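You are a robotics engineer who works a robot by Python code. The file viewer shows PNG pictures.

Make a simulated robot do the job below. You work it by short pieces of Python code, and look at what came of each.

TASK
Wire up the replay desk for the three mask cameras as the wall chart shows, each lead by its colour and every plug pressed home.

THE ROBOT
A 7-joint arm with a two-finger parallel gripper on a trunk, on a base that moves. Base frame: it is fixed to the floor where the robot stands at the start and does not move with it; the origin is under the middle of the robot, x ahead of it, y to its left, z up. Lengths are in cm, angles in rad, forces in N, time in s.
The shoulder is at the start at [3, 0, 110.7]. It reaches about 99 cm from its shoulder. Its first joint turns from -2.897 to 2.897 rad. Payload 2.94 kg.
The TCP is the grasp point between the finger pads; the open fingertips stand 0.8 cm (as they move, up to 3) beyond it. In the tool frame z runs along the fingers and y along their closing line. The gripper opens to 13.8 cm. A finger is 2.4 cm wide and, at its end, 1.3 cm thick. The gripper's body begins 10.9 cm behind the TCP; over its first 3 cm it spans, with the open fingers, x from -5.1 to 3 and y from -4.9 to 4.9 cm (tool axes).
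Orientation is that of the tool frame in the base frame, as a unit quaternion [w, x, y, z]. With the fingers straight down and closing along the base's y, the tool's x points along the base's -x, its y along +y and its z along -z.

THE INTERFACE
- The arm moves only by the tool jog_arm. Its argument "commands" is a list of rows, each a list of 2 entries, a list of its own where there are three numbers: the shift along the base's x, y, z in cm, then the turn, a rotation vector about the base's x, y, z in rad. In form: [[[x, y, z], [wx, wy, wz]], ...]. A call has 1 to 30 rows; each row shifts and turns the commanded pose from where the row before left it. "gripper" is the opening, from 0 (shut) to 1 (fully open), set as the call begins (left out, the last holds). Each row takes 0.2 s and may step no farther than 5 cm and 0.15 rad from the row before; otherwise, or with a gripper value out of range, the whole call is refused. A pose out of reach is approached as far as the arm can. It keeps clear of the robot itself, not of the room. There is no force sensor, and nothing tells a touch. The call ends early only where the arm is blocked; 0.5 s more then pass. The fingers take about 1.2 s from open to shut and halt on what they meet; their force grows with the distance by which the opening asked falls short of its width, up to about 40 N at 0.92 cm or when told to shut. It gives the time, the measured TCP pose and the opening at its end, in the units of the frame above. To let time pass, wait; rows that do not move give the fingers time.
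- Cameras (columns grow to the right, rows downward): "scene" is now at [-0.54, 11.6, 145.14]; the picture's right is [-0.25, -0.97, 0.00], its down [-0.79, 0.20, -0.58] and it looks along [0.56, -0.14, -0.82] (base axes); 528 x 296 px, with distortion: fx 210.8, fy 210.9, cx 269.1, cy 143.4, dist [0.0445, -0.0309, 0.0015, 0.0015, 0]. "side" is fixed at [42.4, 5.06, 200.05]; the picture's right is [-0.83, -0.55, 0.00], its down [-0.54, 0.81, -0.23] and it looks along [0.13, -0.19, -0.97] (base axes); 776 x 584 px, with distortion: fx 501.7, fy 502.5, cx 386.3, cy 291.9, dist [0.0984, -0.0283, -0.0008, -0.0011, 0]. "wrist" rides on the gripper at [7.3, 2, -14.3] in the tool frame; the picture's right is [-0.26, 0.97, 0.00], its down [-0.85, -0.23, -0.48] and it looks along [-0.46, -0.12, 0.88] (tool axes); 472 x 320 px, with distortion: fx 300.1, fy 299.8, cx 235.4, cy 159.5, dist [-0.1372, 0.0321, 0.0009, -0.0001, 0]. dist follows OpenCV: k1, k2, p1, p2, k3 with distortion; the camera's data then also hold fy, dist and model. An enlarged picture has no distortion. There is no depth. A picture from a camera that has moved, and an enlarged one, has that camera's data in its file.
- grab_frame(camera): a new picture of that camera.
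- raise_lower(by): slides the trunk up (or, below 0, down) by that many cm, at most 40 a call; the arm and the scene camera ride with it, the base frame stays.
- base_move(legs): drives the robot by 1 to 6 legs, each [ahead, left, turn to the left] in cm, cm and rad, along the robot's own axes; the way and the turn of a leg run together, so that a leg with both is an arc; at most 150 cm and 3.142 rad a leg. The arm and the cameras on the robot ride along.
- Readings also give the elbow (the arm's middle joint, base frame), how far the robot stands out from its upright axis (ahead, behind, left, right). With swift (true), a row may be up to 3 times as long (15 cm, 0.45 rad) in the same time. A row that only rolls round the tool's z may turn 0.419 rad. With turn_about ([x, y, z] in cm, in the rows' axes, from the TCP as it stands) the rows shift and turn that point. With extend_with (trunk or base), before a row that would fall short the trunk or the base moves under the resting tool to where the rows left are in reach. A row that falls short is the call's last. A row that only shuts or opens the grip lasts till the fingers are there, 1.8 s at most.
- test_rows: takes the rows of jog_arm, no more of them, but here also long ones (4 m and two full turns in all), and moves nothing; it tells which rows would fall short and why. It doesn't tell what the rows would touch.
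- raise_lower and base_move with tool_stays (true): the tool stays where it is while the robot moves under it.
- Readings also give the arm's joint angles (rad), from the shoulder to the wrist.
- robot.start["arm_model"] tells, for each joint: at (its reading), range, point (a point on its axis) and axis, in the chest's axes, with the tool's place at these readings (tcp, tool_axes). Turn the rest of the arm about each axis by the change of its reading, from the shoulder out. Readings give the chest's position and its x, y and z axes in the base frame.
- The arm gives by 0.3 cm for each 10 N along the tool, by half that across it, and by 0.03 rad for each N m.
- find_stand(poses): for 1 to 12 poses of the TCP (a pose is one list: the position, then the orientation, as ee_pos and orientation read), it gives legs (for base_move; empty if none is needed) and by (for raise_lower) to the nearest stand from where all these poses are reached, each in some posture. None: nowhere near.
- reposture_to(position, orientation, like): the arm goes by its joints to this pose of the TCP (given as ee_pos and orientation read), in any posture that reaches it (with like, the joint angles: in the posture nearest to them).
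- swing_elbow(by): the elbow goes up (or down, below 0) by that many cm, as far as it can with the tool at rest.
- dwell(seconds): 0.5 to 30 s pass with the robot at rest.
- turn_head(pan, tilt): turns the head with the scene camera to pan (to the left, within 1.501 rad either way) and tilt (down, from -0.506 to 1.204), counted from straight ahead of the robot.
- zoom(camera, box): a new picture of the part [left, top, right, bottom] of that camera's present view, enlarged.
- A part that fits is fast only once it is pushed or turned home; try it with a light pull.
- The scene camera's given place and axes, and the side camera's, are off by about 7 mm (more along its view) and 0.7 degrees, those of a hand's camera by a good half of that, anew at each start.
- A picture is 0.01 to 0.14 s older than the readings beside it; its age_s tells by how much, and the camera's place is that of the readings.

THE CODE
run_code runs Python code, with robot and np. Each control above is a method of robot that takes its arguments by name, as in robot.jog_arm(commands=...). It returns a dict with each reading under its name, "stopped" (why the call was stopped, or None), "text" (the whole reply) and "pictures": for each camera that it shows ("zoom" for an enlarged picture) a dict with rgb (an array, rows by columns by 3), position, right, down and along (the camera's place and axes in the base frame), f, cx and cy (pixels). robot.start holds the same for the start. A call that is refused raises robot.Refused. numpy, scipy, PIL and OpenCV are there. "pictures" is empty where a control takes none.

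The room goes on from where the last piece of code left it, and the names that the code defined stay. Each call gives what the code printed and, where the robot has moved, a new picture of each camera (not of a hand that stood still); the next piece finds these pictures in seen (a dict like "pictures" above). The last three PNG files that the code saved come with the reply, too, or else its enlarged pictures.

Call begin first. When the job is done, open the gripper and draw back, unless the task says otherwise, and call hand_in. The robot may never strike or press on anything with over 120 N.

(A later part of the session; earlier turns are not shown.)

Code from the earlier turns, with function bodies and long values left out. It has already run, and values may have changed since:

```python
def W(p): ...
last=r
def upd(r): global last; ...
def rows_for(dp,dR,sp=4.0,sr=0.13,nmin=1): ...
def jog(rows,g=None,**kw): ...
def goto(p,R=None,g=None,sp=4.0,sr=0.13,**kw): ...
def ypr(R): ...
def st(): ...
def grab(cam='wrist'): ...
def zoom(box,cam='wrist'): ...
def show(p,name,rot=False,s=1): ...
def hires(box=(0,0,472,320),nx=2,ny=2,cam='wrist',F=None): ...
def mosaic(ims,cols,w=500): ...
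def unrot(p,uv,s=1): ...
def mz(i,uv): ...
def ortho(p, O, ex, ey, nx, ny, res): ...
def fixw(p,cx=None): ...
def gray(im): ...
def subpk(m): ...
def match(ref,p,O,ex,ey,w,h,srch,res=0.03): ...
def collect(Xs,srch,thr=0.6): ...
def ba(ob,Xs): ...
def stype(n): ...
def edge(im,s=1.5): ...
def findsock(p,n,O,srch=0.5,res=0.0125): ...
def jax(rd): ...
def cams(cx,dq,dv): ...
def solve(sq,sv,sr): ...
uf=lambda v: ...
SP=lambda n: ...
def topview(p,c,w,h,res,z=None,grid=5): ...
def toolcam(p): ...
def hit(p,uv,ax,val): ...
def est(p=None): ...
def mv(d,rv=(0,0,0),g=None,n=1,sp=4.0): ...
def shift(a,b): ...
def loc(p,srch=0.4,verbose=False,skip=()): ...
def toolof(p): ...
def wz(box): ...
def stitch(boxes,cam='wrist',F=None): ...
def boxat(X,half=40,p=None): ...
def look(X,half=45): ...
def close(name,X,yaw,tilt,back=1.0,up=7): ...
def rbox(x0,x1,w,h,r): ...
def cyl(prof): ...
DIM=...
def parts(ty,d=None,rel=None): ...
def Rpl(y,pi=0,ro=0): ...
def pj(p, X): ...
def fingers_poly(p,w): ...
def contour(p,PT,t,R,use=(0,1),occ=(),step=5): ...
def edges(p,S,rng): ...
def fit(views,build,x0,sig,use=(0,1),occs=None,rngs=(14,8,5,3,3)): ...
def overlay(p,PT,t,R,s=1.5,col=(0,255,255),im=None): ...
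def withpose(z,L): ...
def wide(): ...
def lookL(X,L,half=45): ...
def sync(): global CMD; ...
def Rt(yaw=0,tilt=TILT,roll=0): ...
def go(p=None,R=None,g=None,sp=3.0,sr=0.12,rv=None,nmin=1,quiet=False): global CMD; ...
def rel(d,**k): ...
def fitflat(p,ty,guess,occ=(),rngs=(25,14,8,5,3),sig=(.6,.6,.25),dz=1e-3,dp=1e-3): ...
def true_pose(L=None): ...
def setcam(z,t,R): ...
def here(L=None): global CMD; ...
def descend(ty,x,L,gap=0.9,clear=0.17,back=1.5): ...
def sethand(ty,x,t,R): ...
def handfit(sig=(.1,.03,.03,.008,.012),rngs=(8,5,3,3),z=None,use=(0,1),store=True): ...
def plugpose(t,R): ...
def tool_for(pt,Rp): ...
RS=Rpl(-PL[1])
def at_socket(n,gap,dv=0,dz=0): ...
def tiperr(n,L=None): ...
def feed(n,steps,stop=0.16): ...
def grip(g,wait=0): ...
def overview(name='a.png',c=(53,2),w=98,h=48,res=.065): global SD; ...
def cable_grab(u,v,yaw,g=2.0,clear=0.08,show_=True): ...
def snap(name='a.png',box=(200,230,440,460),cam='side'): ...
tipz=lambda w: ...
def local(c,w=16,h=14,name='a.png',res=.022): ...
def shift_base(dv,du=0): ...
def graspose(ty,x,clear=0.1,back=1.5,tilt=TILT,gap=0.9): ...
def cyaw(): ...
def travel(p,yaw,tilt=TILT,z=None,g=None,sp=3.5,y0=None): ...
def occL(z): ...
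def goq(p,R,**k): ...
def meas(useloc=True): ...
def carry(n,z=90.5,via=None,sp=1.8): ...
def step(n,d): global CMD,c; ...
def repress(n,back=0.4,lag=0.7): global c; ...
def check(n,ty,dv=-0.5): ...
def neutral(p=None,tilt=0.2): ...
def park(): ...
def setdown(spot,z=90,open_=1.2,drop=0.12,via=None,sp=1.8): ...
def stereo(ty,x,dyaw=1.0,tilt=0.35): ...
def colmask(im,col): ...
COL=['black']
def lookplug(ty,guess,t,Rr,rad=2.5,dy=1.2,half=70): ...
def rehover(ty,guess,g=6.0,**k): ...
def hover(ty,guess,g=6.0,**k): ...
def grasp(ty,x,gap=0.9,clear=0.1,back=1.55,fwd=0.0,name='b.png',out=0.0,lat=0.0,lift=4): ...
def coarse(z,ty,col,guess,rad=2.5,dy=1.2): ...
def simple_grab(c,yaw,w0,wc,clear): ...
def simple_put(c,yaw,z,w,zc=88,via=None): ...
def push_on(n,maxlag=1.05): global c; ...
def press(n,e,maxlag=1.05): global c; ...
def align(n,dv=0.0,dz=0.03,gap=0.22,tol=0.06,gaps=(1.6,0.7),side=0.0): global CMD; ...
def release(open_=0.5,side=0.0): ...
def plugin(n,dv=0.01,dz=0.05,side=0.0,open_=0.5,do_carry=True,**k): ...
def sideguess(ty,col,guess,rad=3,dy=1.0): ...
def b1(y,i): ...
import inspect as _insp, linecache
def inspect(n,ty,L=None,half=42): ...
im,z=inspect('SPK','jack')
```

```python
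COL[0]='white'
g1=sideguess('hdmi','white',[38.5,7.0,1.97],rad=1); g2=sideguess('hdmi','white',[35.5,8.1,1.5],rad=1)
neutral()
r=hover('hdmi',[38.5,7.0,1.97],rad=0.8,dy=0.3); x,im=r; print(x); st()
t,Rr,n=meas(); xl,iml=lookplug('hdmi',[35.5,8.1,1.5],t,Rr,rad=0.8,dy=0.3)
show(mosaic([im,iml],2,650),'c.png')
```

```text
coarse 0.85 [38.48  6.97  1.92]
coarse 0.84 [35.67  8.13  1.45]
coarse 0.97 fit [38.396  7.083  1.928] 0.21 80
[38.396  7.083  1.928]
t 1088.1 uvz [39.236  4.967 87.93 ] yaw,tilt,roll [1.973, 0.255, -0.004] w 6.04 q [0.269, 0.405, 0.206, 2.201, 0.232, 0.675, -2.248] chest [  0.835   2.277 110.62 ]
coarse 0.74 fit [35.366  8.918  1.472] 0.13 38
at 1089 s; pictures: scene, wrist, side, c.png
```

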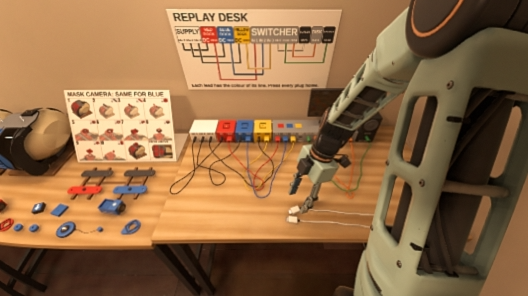

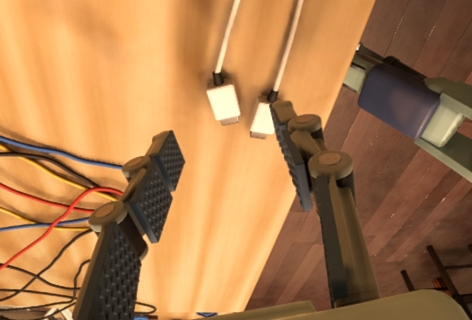

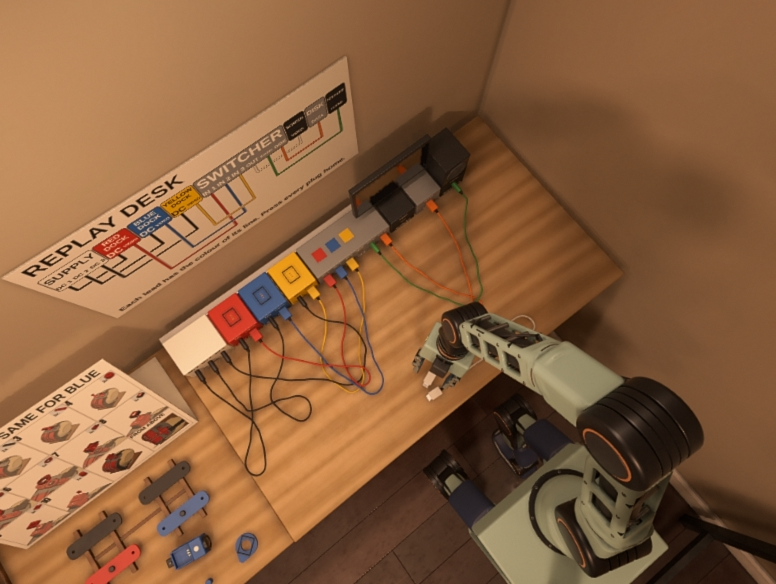

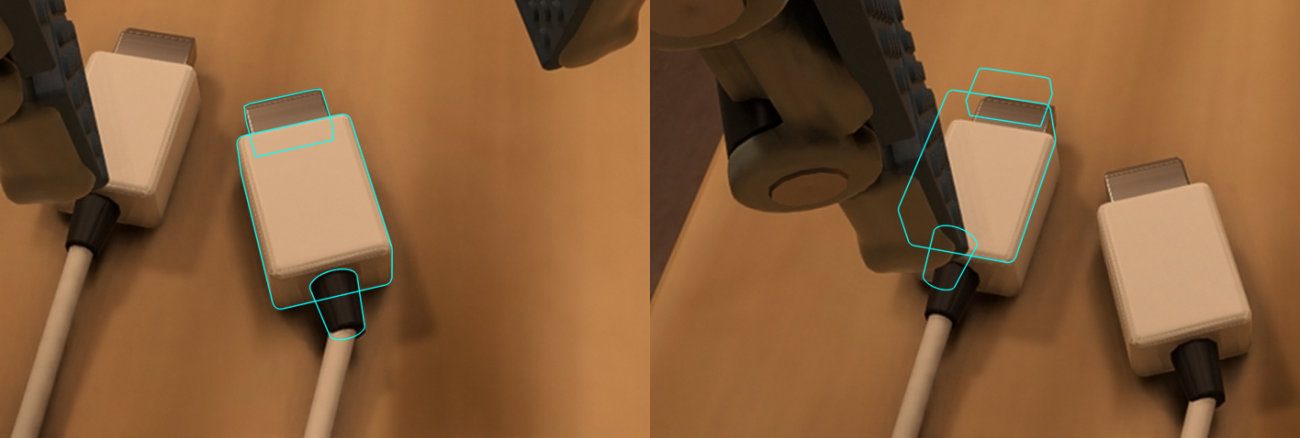

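```python
ok=grasp('hdmi',x,gap=0.6,fwd=-1.1,lat=-0.06); print(ok); st()
```

```text
low fit [38.493  7.086  1.931] 0.23 64 loc 0
coarse 0.85 moved 0.43 grasp fit [38.525  7.072  1.936 -0.054  0.   ] 0.33 83 err [-0.049  0.122 -0.123] loc 0
width 2.01 in hand [-1.409 -0.08   3.053] angle 0.250 margin 0.24
handfit [ 0.031  0.013 -0.012  0.003 -0.005] 0.22 72
True
t 1095.1 uvz [38.972  5.279 87.21 ] yaw,tilt,roll [1.933, 0.25, 0.004] w 2.01 q [0.269, 0.415, 0.213, 2.215, 0.23, 0.644, -2.199] chest [  0.847   2.271 110.62 ]
at 1095 s; pictures: scene, wrist, side, b.png
```

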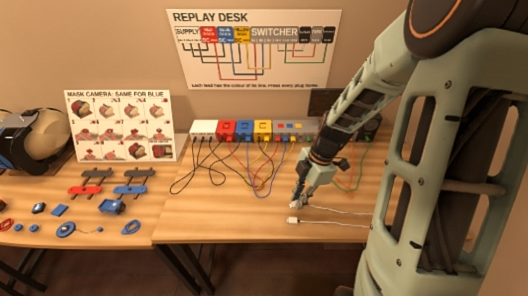

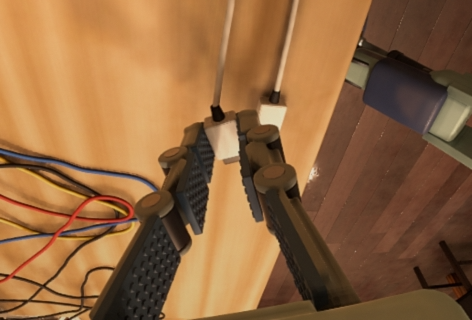

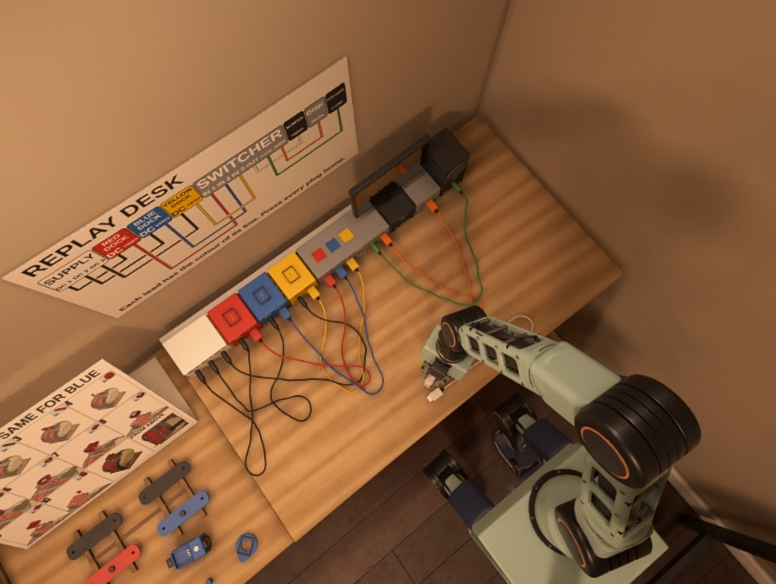

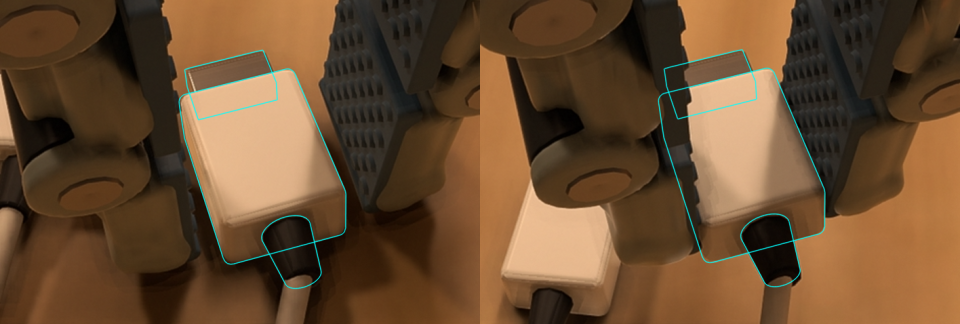

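```python
print(carry('SCR',z=91,via=[([48,3,92],1.3),([58,-5,92],0.6)])); st()
```

```text
True
t 1103.4 uvz [ 66.922 -12.855  86.09 ] yaw,tilt,roll [0.002, 0.255, 0.003] w 2.01 q [0.072, 0.862, -0.291, 1.426, 0.464, 0.675, -0.579] chest [  0.983   2.243 110.56 ]
at 1103 s; pictures: scene, wrist, side
```

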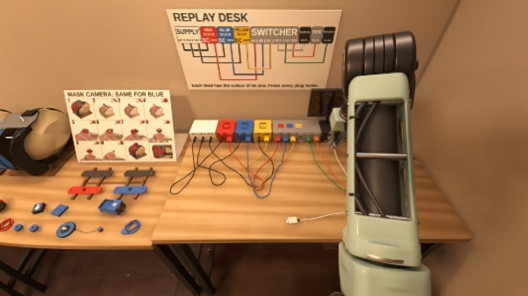

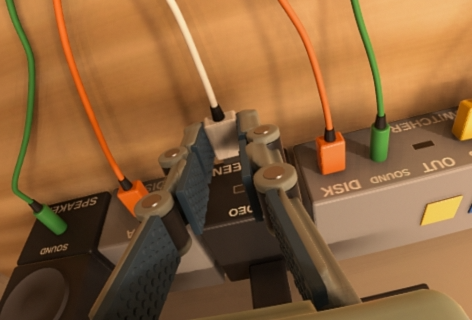

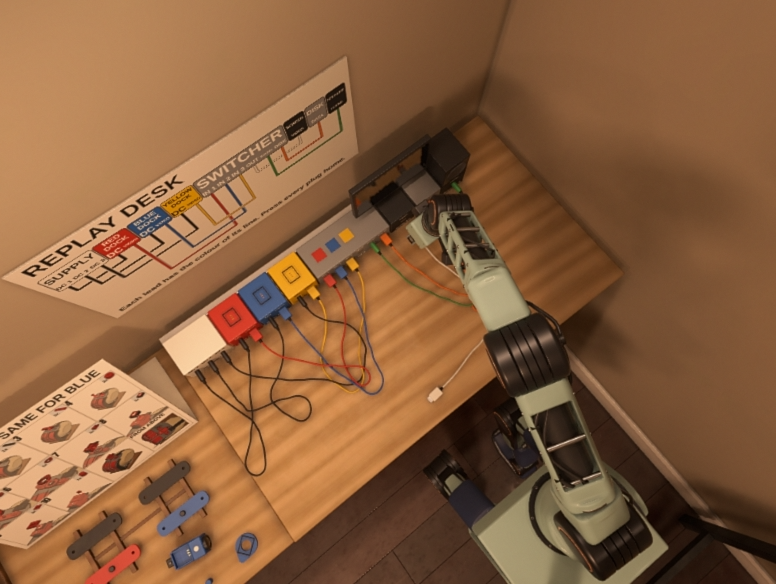

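```python
print(plugin('SCR',dv=0.01,dz=0.05,do_carry=False)); st()
```

```text
handfit [ 0.029  0.037 -0.027  0.014 -0.001] 0.3 74
 tip [-2.745  0.044 -0.028] ang [ 0.003 -0.002  0.018] n 29
 tip [-0.724 -0.095  0.019] ang [ 0.003 -0.003  0.   ] n 30
 tip [-0.152  0.055  0.051] ang [ 0.003 -0.003  0.   ] n 29
 cmd 0.20 tip [0.066 0.051 0.06 ] lag 0.13 ang [ 0.003 -0.     0.001] 
 cmd 0.40 tip [0.191 0.046 0.061] lag 0.21 ang [0.004 0.003 0.   ] 
 cmd 0.70 tip [0.327 0.041 0.061] lag 0.37 ang [0.005 0.007 0.   ] 
 cmd 1.00 tip [0.455 0.032 0.06 ] lag 0.55 ang [0.005 0.012 0.   ] 
 cmd 1.30 tip [0.844 0.04  0.056] lag 0.46 ang [0.003 0.011 0.   ] 
 cmd 1.50 tip [0.846 0.04  0.056] lag 0.65 ang [0.003 0.01  0.001] 
home
 cmd 0.85 tip [0.845 0.04  0.064] lag 0.00 ang [ 0.003 -0.002  0.002] 
handfit [ 0.029  0.033 -0.023  0.011  0.003] 0.32 75
open 2.5
SCR body front vs face [-0.007  0.008  0.001 -0.005 -0.001] 0.37 114
True
t 1114.2 uvz [ 66.785 -13.482  92.91 ] yaw,tilt,roll [0.002, 0.103, 0.001] w 6.94 q [0.033, 0.871, -0.393, 1.187, 0.38, 1.049, -0.466] chest [  1.      2.164 110.63 ]
at 1114 s; pictures: scene, wrist, side, a.png
```

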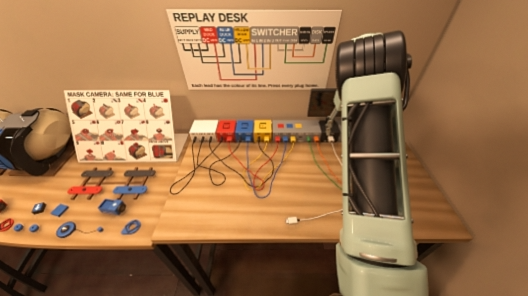

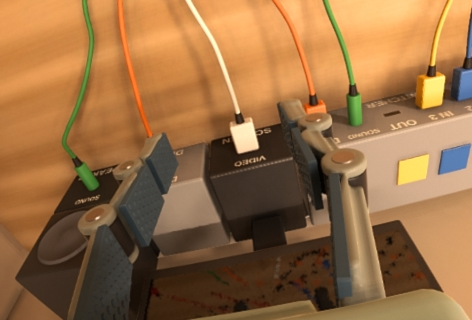

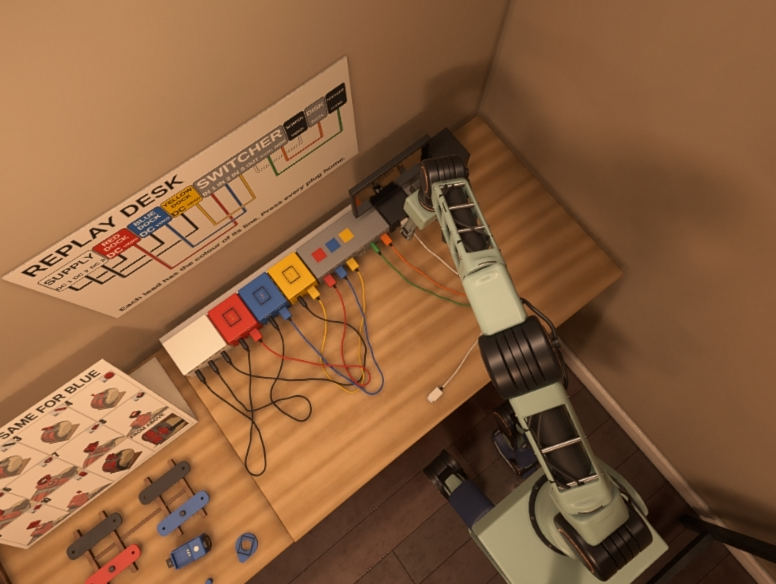

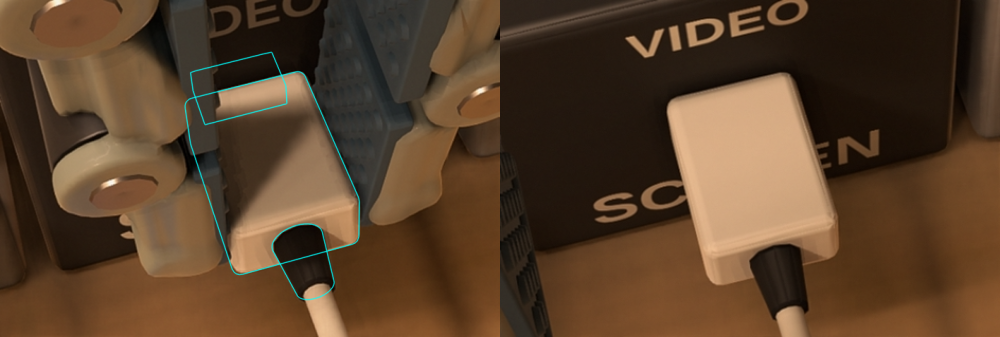

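```python
rel([-6,0,5])
g=sideguess('hdmi','white',[35.5,8.1,1.6],rad=2)
neutral()
r=hover('hdmi',g,rad=1.0,dy=0.4); x,im=r; print(x); show(im,'c.png'); st()
```

```text
coarse 0.84 [35.16  8.22  1.65]
coarse 0.95 fit [35.082  8.31   1.668] 0.16 80
[35.082  8.31   1.668]
t 1124.0 uvz [35.105  5.851 87.68 ] yaw,tilt,roll [1.646, 0.253, -0.001] w 5.96 q [0.204, 0.295, 0.12, 2.4, 0.433, 0.532, -2.126] chest [  1.      2.164 110.6  ]
at 1124 s; pictures: scene, wrist, side, c.png
```

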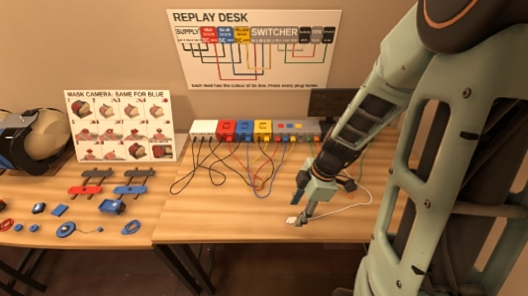

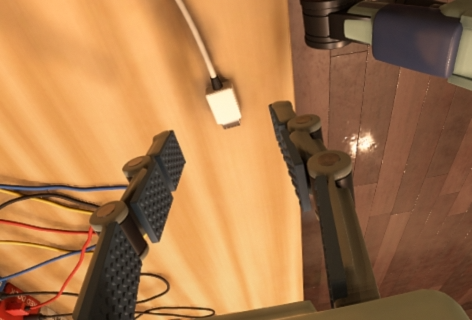

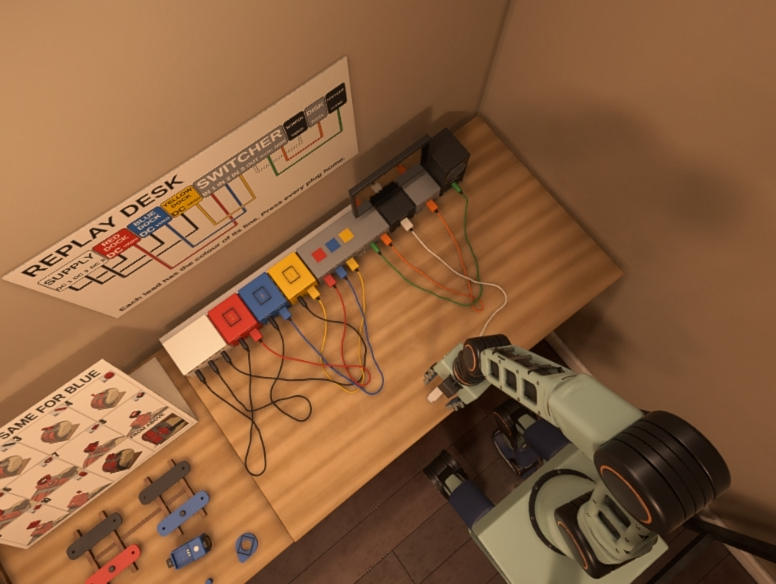

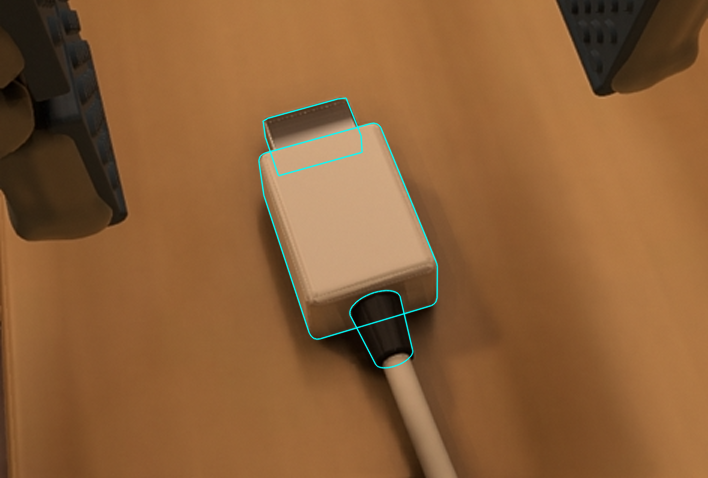

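```python
ok=grasp('hdmi',x); print(ok)
if ok: print(carry('OUT',z=91,via=[([45,6,92],1.2),([57,3,92],0.55)]))
st()
```

```text
low fit [35.058  8.278  1.674] 0.29 75 loc 0
coarse 0.88 moved 0.45 grasp fit [35.145  8.302  1.673 -0.044 -0.   ] 0.15 80 err [ 0.158 -0.044 -0.039] loc 0
width 2.01 in hand [-1.633 -0.08   3.202] angle 0.245 margin 0.50
handfit [ 0.017  0.014 -0.018  0.002 -0.001] 0.27 70
True
True
t 1139.0 uvz [66.898  0.237 86.46 ] yaw,tilt,roll [-0.003, 0.249, 0.005] w 2.01 q [-0.208, 0.819, -0.349, 1.515, 0.447, 0.628, -0.34] chest [  1.003   2.155 110.63 ]
at 1139 s; pictures: scene, wrist, side, b.png
```

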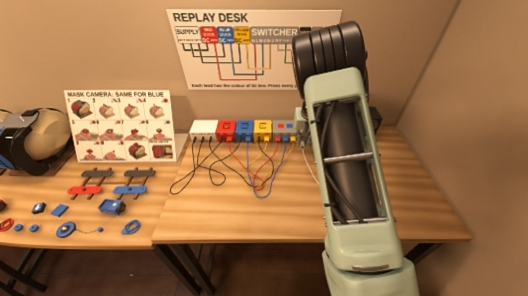

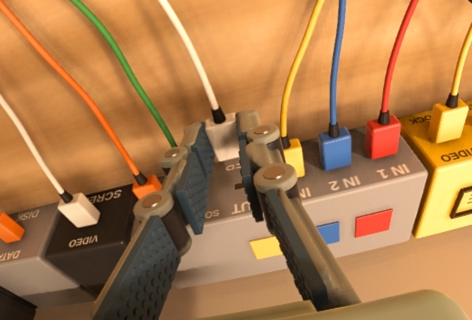

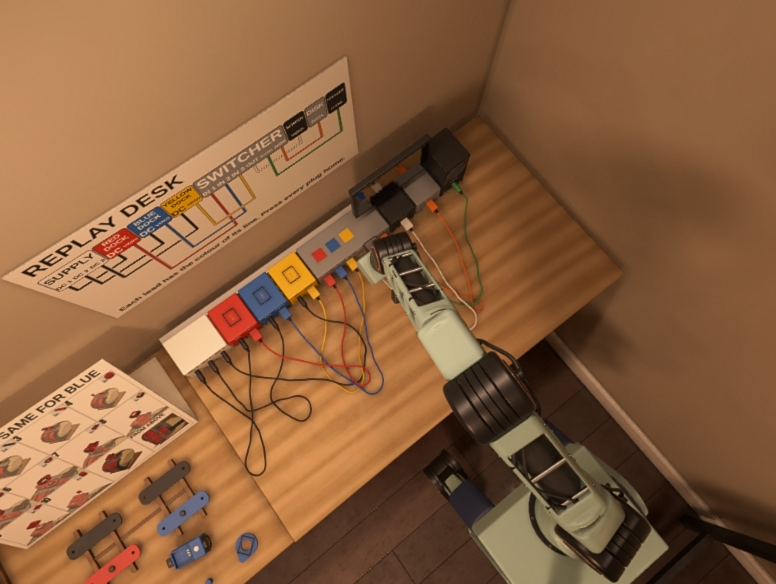

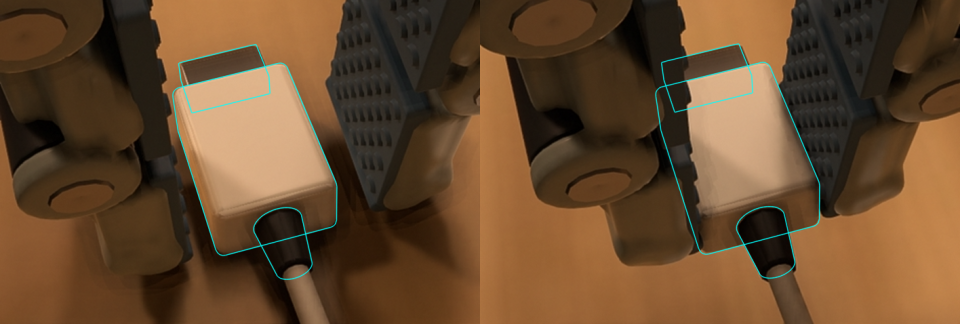

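```python
print(plugin('OUT',dv=-0.01,side=-0.12,open_=0.42,do_carry=False)); st()
```

```text
handfit [ 0.005  0.032 -0.021  0.011  0.001] 0.33 69
 tip [-2.613  0.07   0.255] ang [ 0.002 -0.005  0.008] n 25
 tip [-0.78  -0.321  0.08 ] ang [ 0.002 -0.005 -0.   ] n 24
 tip [-0.098 -0.062 -0.075] ang [ 0.002 -0.005 -0.   ] n 22
 tip [-0.094 -0.012  0.134] ang [ 0.002 -0.005 -0.   ] n 23
 tip [-0.09  -0.009  0.023] ang [ 0.002 -0.006 -0.   ] n 24
 cmd 0.20 tip [ 0.065 -0.003  0.056] lag 0.13 ang [ 0.002 -0.004  0.   ] 
 cmd 0.40 tip [0.161 0.008 0.057] lag 0.24 ang [ 0.003 -0.001  0.   ] 
 cmd 0.70 tip [0.313 0.033 0.058] lag 0.39 ang [0.003 0.002 0.001] 
 cmd 1.00 tip [0.376 0.03  0.057] lag 0.62 ang [0.005 0.005 0.002] 
 cmd 1.20 tip [0.656 0.031 0.059] lag 0.54 ang [0.003 0.005 0.001] 
 cmd 1.50 tip [0.843 0.032 0.057] lag 0.66 ang [0.004 0.009 0.002] 
 cmd 1.70 tip [0.846 0.033 0.055] lag 0.85 ang [0.005 0.01  0.002] 
home
 cmd 0.85 tip [0.845 0.033 0.065] lag 0.00 ang [ 0.003 -0.008  0.002] 
handfit [ 0.004  0.019 -0.021  0.006  0.001] 0.4 69
open 2.4
OUT body front vs face [-0.013  0.001  0.001  0.004 -0.006] 0.52 113
True
t 1153.8 uvz [67.001 -0.319 92.86 ] yaw,tilt,roll [-0.002, 0.1, -0.006] w 6.96 q [-0.216, 0.827, -0.429, 1.278, 0.372, 1.012, -0.26] chest [  0.892   2.265 110.62 ]
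at 1154 s; pictures: scene, wrist, side, a.png
```

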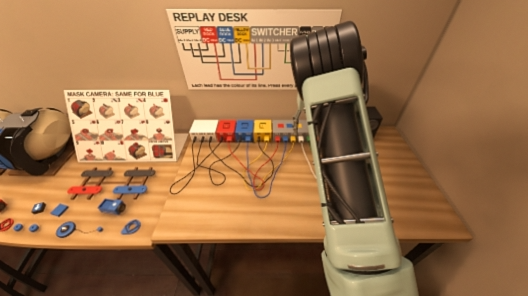

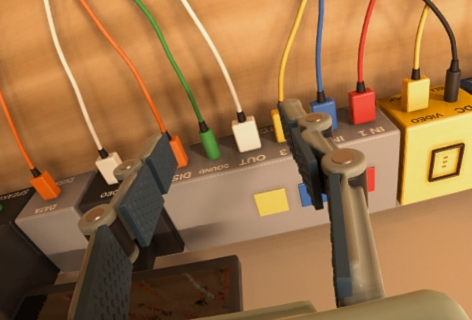

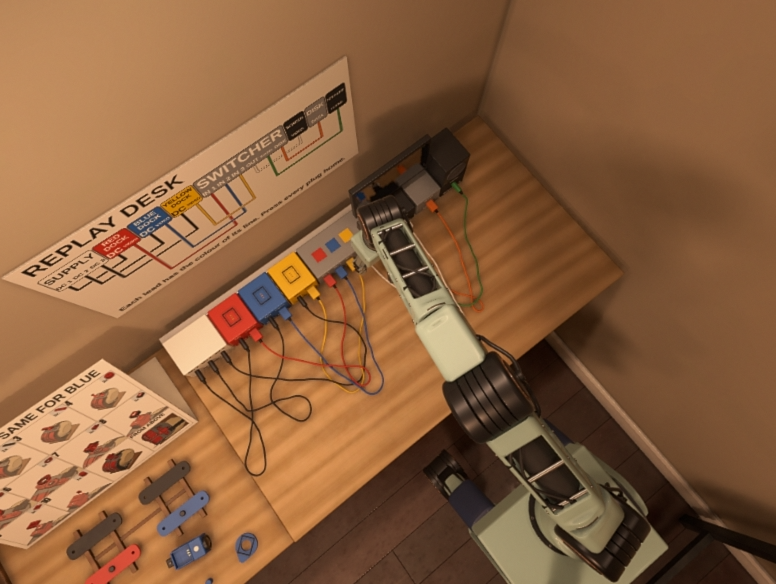

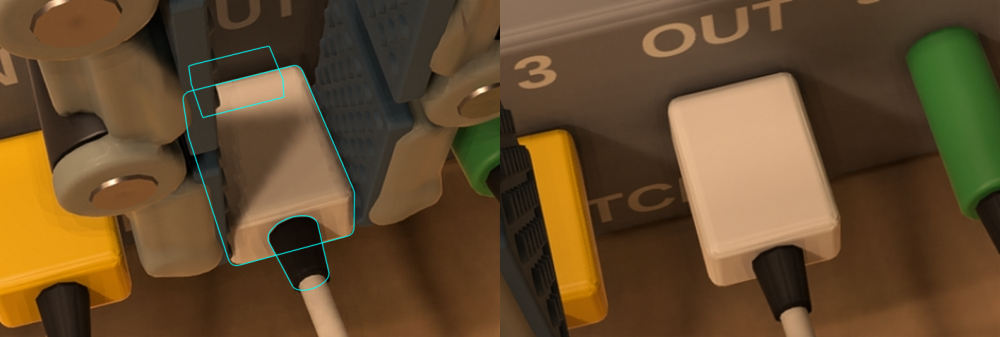

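```python
TY=dict(DC1='dc',DC2='dc',DC3='dc',RDC='dc',RV='hdmi',BDC='dc',BV='hdmi',YDC='dc',YV='hdmi',IN1='hdmi',IN2='hdmi',IN3='hdmi',OUT='hdmi',SND='jack',DSK='usb',SCR='hdmi',DAT='usb',SPK='jack')
FIN={}
for nm in ['DAT','SCR','DSK','SND','OUT','IN3','IN2','IN1','YV','YDC','BV']:
    im,z=check(nm,TY[nm]); FIN[nm]=z['rgb'][::-1,::-1].copy()
show(mosaic(list(FIN.values()),4,340),'a.png'); st()
```

```text
DAT body front vs face [ 0.005 -0.004 -0.001 -0.004  0.003] 0.25 108
SCR body front vs face [-0.008  0.005  0.    -0.002  0.   ] 0.28 114
DSK body front vs face [ 0.016 -0.009 -0.001  0.005  0.005] 0.24 108
SND body front vs face [0.023 0.018 0.002 0.008 0.007] 0.58 104
OUT body front vs face [-0.011  0.002  0.001  0.004 -0.006] 0.51 113
IN3 body front vs face [-0.045  0.039  0.001 -0.026 -0.006] 0.43 113
IN2 body front vs face [ 0.015  0.02  -0.001 -0.002  0.004] 0.32 113
IN1 body front vs face [-0.002 -0.004 -0.001 -0.003 -0.001] 0.27 113
YV body front vs face [-0.014  0.008  0.    -0.    -0.004] 0.37 113
YDC body front vs face [0.011 0.016 0.001 0.007 0.003] 0.25 101
BV body front vs face [-0.    -0.003  0.    -0.001 -0.001] 0.52 113
t 1171.2 uvz [67.143 22.899 92.81 ] yaw,tilt,roll [0.0, 0.095, 0.001] w 6.96 q [-0.552, 0.941, -0.435, 1.063, 0.356, 1.114, 0.148] chest [  0.936   2.132 110.65 ]
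at 1171 s; pictures: scene, wrist, side, a.png
```

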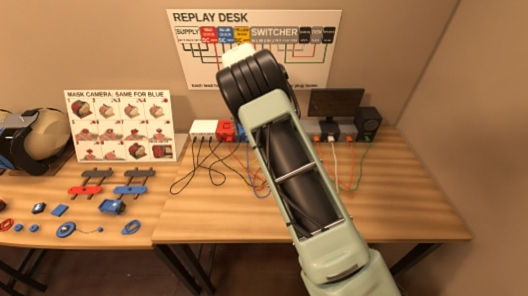

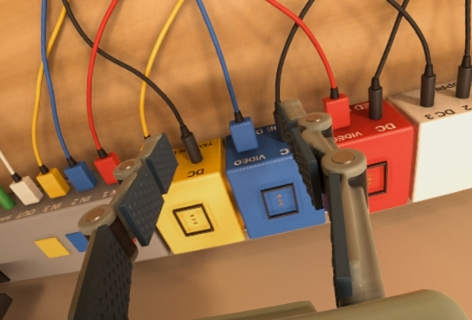

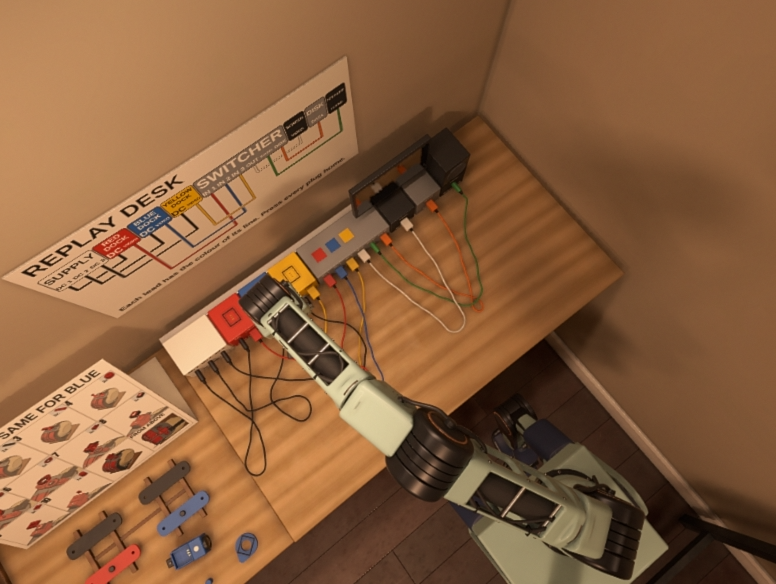

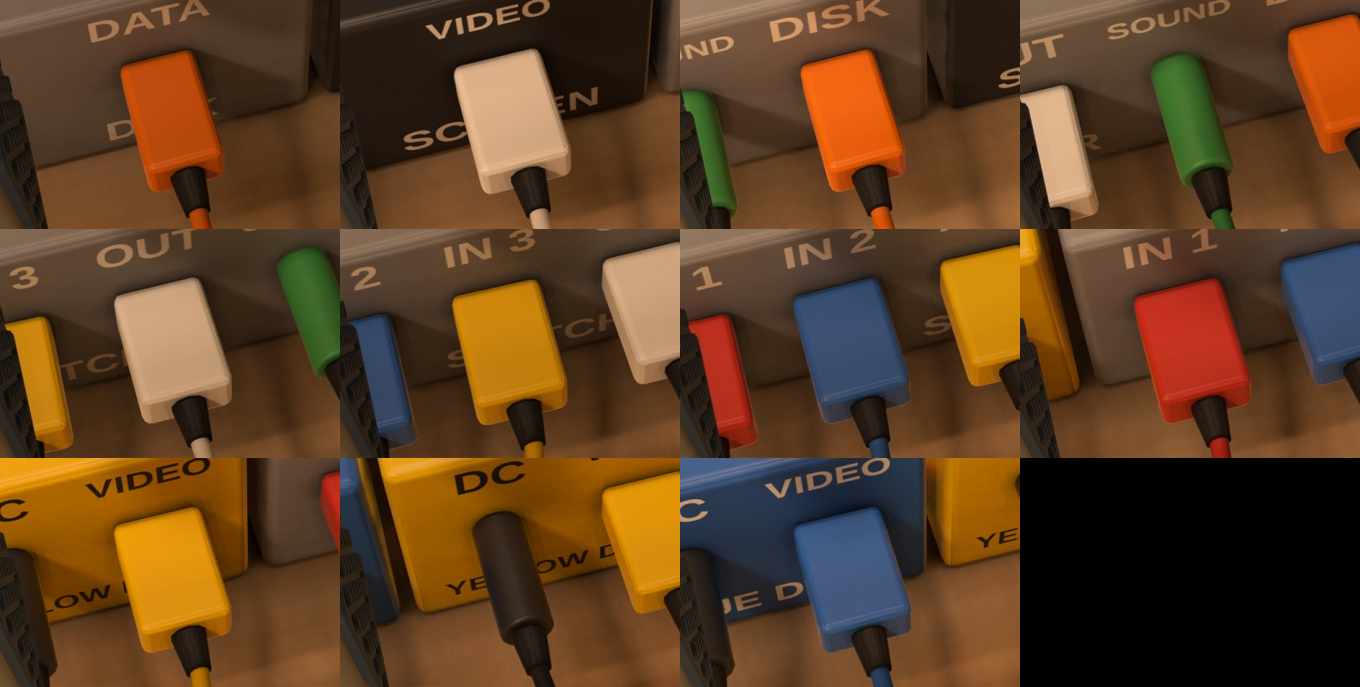

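```python
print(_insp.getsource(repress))
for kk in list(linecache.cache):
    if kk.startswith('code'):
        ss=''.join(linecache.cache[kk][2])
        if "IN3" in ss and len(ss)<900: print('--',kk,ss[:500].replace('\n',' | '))
ims=[]
for dv_,du_,tl in ((0,-3.0,0.0),(1.5,-5.8,0.1)):
    go(SP('IN3')+[du_,dv_,9.8],Rt(0,tl),g=7); upd(robot.dwell(seconds=.8))
    im,z=inspect('IN3','hdmi',half=34); ims+= [im,z['rgb'][::-1,::-1]]
show(mosaic(ims,2,650),'a.png')
```

```text
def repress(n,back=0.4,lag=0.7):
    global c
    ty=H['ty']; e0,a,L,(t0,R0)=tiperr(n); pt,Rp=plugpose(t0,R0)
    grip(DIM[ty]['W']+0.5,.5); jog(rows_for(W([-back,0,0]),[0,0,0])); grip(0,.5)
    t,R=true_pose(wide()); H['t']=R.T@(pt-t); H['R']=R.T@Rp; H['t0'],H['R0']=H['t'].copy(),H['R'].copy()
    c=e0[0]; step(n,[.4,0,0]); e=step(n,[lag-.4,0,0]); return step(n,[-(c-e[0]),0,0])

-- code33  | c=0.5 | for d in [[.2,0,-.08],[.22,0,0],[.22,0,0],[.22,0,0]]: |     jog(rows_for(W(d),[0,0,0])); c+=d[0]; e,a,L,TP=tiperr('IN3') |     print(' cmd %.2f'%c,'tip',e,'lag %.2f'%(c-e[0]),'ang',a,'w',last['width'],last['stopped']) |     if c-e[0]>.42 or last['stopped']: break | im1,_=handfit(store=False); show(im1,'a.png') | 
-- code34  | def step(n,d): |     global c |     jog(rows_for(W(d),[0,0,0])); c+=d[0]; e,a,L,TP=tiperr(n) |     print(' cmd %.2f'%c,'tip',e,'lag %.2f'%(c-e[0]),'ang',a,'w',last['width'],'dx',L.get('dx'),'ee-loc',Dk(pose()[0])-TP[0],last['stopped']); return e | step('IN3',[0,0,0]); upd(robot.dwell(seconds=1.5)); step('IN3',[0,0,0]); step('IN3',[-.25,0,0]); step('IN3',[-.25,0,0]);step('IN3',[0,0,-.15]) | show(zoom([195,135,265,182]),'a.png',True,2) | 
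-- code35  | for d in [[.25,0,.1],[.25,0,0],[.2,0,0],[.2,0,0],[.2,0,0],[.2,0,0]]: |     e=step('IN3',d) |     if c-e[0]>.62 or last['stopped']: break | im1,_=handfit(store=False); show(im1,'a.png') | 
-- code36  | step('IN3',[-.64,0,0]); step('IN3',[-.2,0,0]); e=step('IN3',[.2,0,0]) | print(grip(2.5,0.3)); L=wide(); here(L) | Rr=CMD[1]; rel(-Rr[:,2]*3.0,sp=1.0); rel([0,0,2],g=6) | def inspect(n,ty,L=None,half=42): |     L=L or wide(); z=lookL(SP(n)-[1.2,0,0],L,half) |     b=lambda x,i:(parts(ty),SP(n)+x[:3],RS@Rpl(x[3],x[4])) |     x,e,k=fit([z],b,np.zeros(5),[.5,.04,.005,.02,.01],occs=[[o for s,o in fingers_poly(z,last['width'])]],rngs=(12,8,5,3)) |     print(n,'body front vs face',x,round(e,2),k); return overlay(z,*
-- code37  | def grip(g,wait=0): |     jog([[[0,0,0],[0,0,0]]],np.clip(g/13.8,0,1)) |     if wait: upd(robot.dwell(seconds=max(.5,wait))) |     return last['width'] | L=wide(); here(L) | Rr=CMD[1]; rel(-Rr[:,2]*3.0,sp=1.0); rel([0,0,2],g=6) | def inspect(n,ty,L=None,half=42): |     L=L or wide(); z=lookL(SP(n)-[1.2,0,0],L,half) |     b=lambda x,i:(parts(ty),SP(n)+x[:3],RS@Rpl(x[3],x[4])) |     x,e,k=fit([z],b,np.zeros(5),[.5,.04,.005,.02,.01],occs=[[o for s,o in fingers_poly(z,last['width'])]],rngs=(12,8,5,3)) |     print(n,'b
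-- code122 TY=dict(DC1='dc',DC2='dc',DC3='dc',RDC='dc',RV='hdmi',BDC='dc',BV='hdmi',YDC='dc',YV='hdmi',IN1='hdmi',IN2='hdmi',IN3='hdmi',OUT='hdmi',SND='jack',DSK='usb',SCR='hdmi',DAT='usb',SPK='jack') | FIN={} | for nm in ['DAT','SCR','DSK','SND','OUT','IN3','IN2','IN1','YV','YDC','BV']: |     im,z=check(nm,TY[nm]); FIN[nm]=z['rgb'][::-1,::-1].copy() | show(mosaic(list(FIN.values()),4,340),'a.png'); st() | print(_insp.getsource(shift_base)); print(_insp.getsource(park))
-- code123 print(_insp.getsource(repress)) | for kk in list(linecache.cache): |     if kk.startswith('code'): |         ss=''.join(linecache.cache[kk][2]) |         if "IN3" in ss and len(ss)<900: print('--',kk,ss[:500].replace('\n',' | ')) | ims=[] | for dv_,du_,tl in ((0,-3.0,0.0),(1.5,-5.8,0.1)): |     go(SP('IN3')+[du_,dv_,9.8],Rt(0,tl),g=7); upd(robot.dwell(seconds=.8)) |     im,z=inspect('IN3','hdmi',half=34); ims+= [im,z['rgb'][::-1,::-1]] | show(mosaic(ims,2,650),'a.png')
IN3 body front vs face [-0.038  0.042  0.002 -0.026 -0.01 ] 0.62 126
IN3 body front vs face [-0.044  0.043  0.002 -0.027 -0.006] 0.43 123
at 1175 s; pictures: scene, wrist, side, a.png
```

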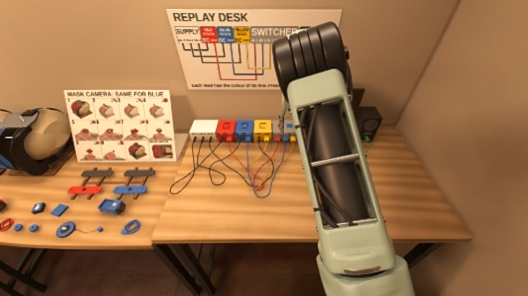

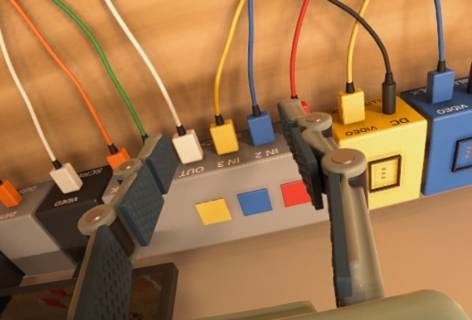

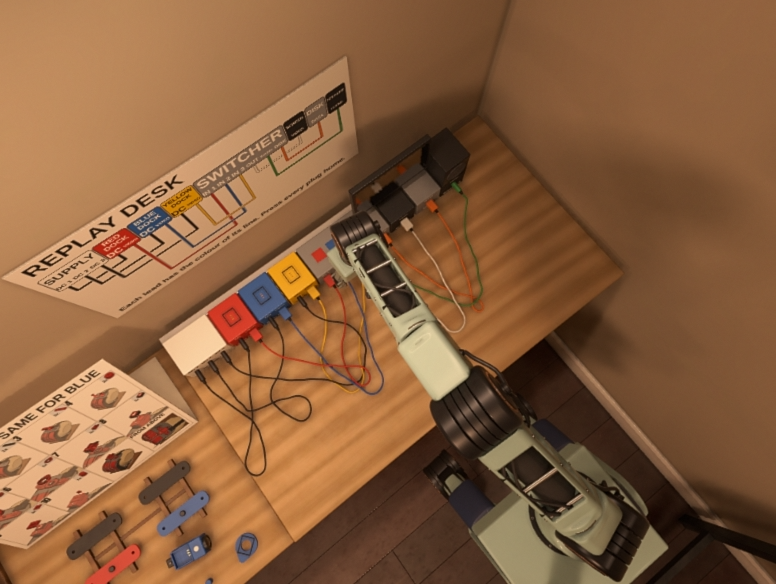

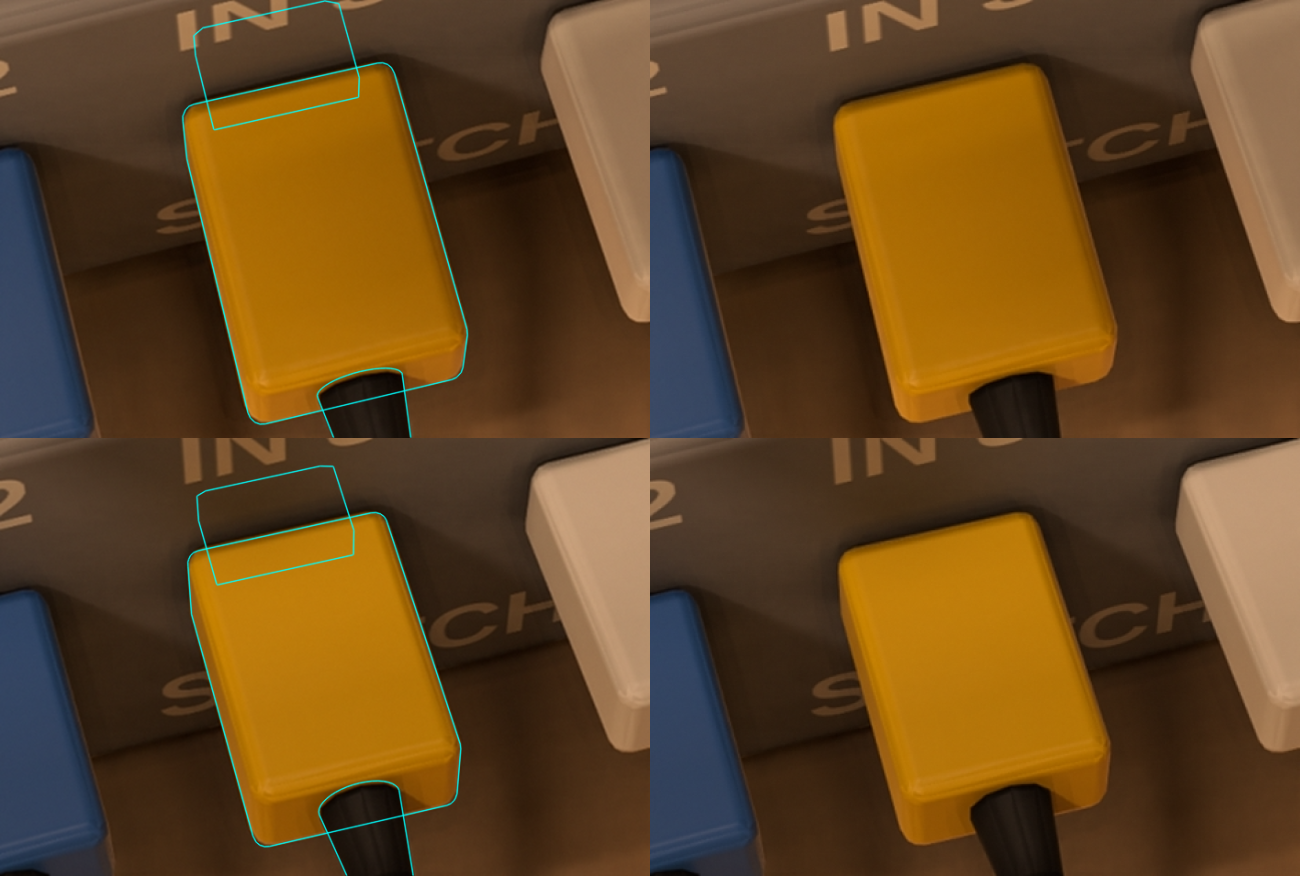

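```python
Rp_=Rt(0,0.05); wv=1.15
cpt=SP('IN3')+[-2.81-1.2-0.55,0.1,-0.62]; pp=cpt-Rp_@np.array([0,-.09,tipz(wv)])
go(pp+[0,0,5],Rp_,g=1.7); t,Rr,n=meas(); print(t-(pp+[0,0,5]),n)
goq(pp+[0,0,1.8],Rp_,sp=1); t,Rr,n=meas(); print(t-(pp+[0,0,1.8]),n)
z1=zoom([170,70,300,170]); show(z1['rgb'][::-1,::-1],'a.png'); st()
```

```text
[0.004 0.118 0.142] 25
[ 0.007 -0.162 -0.081] 25
t 1178.5 uvz [68.106  3.749 87.25 ] yaw,tilt,roll [-0.002, 0.045, -0.001] w 1.72 q [-0.243, 0.97, -0.4, 1.166, 0.384, 1.03, -0.188] chest [  0.88    2.081 110.65 ]
at 1179 s; pictures: scene, wrist, side, a.png
```

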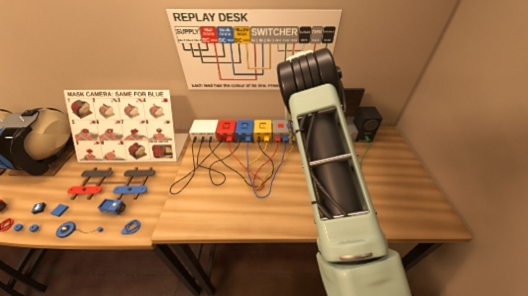

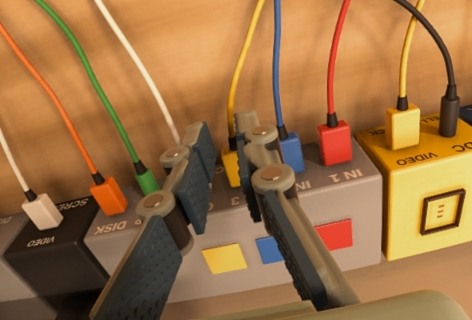

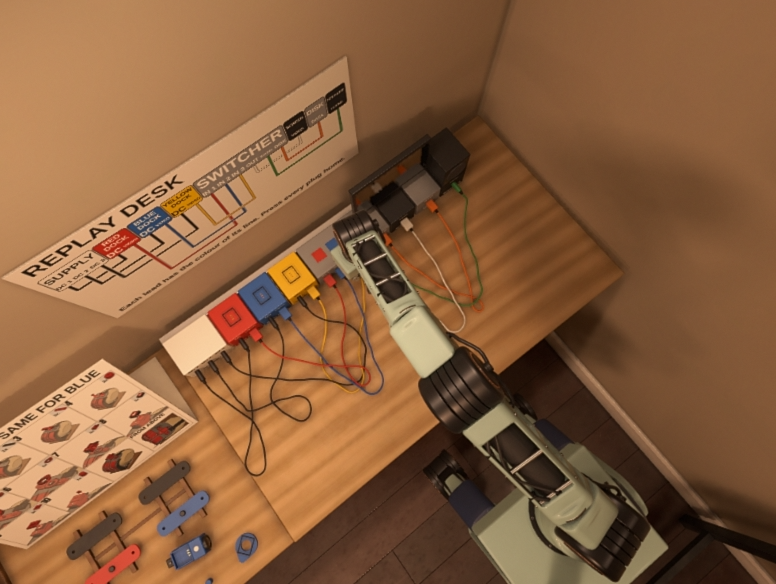

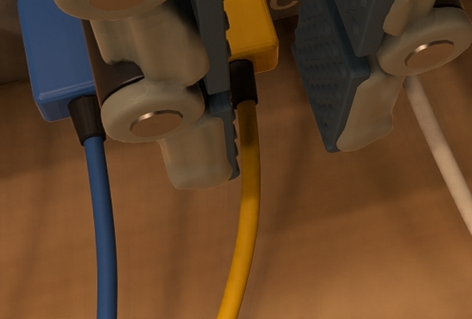

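```python
goq(pp,Rp_,sp=.6); t,Rr,n=meas(); print(t-pp,n)
if abs((t-pp)[1])>.06 or abs((t-pp)[2])>.1: goq(pp,Rp_,sp=.6); t,Rr,n=meas(); print(t-pp,n)
print(grip(wv,.5)); t,Rr,n=meas(); print(t-pp,n)
z1=zoom([180,90,280,170]); show(z1['rgb'][::-1,::-1],'a.png'); st()
```

```text
[ 0.033 -0.015  0.041] 22
1.11
[ 0.032 -0.012  0.044] 22
t 1181.6 uvz [68.021  3.783 85.63 ] yaw,tilt,roll [-0.002, 0.045, -0.001] w 1.11 q [-0.241, 0.995, -0.391, 1.169, 0.387, 1.002, -0.188] chest [  0.88    2.081 110.65 ]
at 1182 s; pictures: scene, wrist, side, a.png
```

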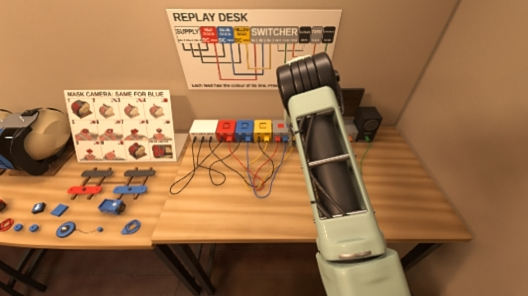

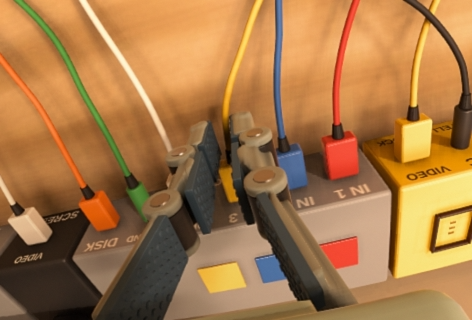

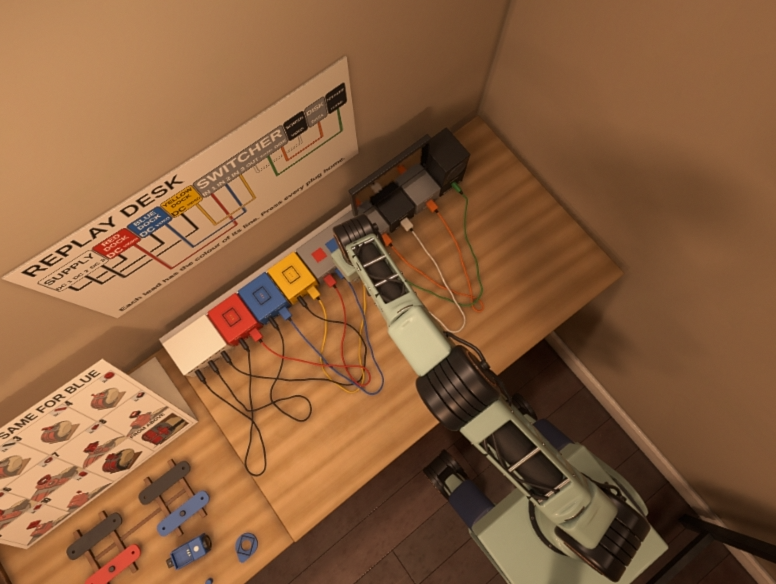

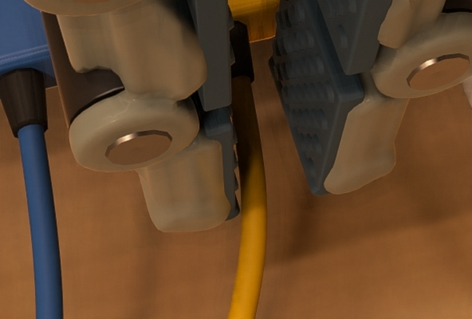

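```python
t0_=t.copy(); cc=0
for dd in [.35,.2,.2,.2,.15,.15,.15]:
    jog(rows_for(W([dd,0,0]),[0,0,0])); cc+=dd
    tt,RR=true_pose(wide()); lag=cc-(tt-t0_)[0]
    print('cmd %.2f'%cc,np.round(tt-t0_,3),'lag %.2f'%lag,'w',last['width'],last['stopped'])
    if lag>0.5 or last['stopped'] or (tt-t0_)[0]>.85: break
z1=zoom([180,90,280,170])
jog(rows_for(W([-cc,0,0]),[0,0,0],sp=.6)); grip(1.7,.5); t,Rr,n=meas(); print(t-pp)
rel([0,0,3],sp=.8); rel([0,0,3],sp=1.5)
ims=[z1['rgb'][::-1,::-1]]
for nm in ['IN3','IN2','OUT']:
    im,z=check(nm,TY[nm]); FIN[nm]=z['rgb'][::-1,::-1].copy(); ims.append(FIN[nm])
show(mosaic(ims,2,500),'a.png')
```

```text
cmd 0.35 [ 0.291  0.009 -0.115] lag 0.06 w 1.11 None
cmd 0.55 [ 0.478 -0.068 -0.004] lag 0.07 w 1.11 None
cmd 0.75 [ 0.519 -0.078 -0.092] lag 0.23 w 1.11 None
cmd 0.95 [ 0.533 -0.076 -0.091] lag 0.42 w 1.11 None
cmd 1.10 [ 0.544 -0.076 -0.092] lag 0.56 w 1.11 None
[-0.03  -0.101 -0.019]
IN3 body front vs face [-0.063  0.029  0.001 -0.005 -0.005] 0.36 114
IN2 body front vs face [ 0.016  0.019 -0.001 -0.002  0.005] 0.31 113
OUT body front vs face [-0.013  0.001  0.001  0.004 -0.006] 0.49 114
at 1193 s; pictures: scene, wrist, side, a.png
```

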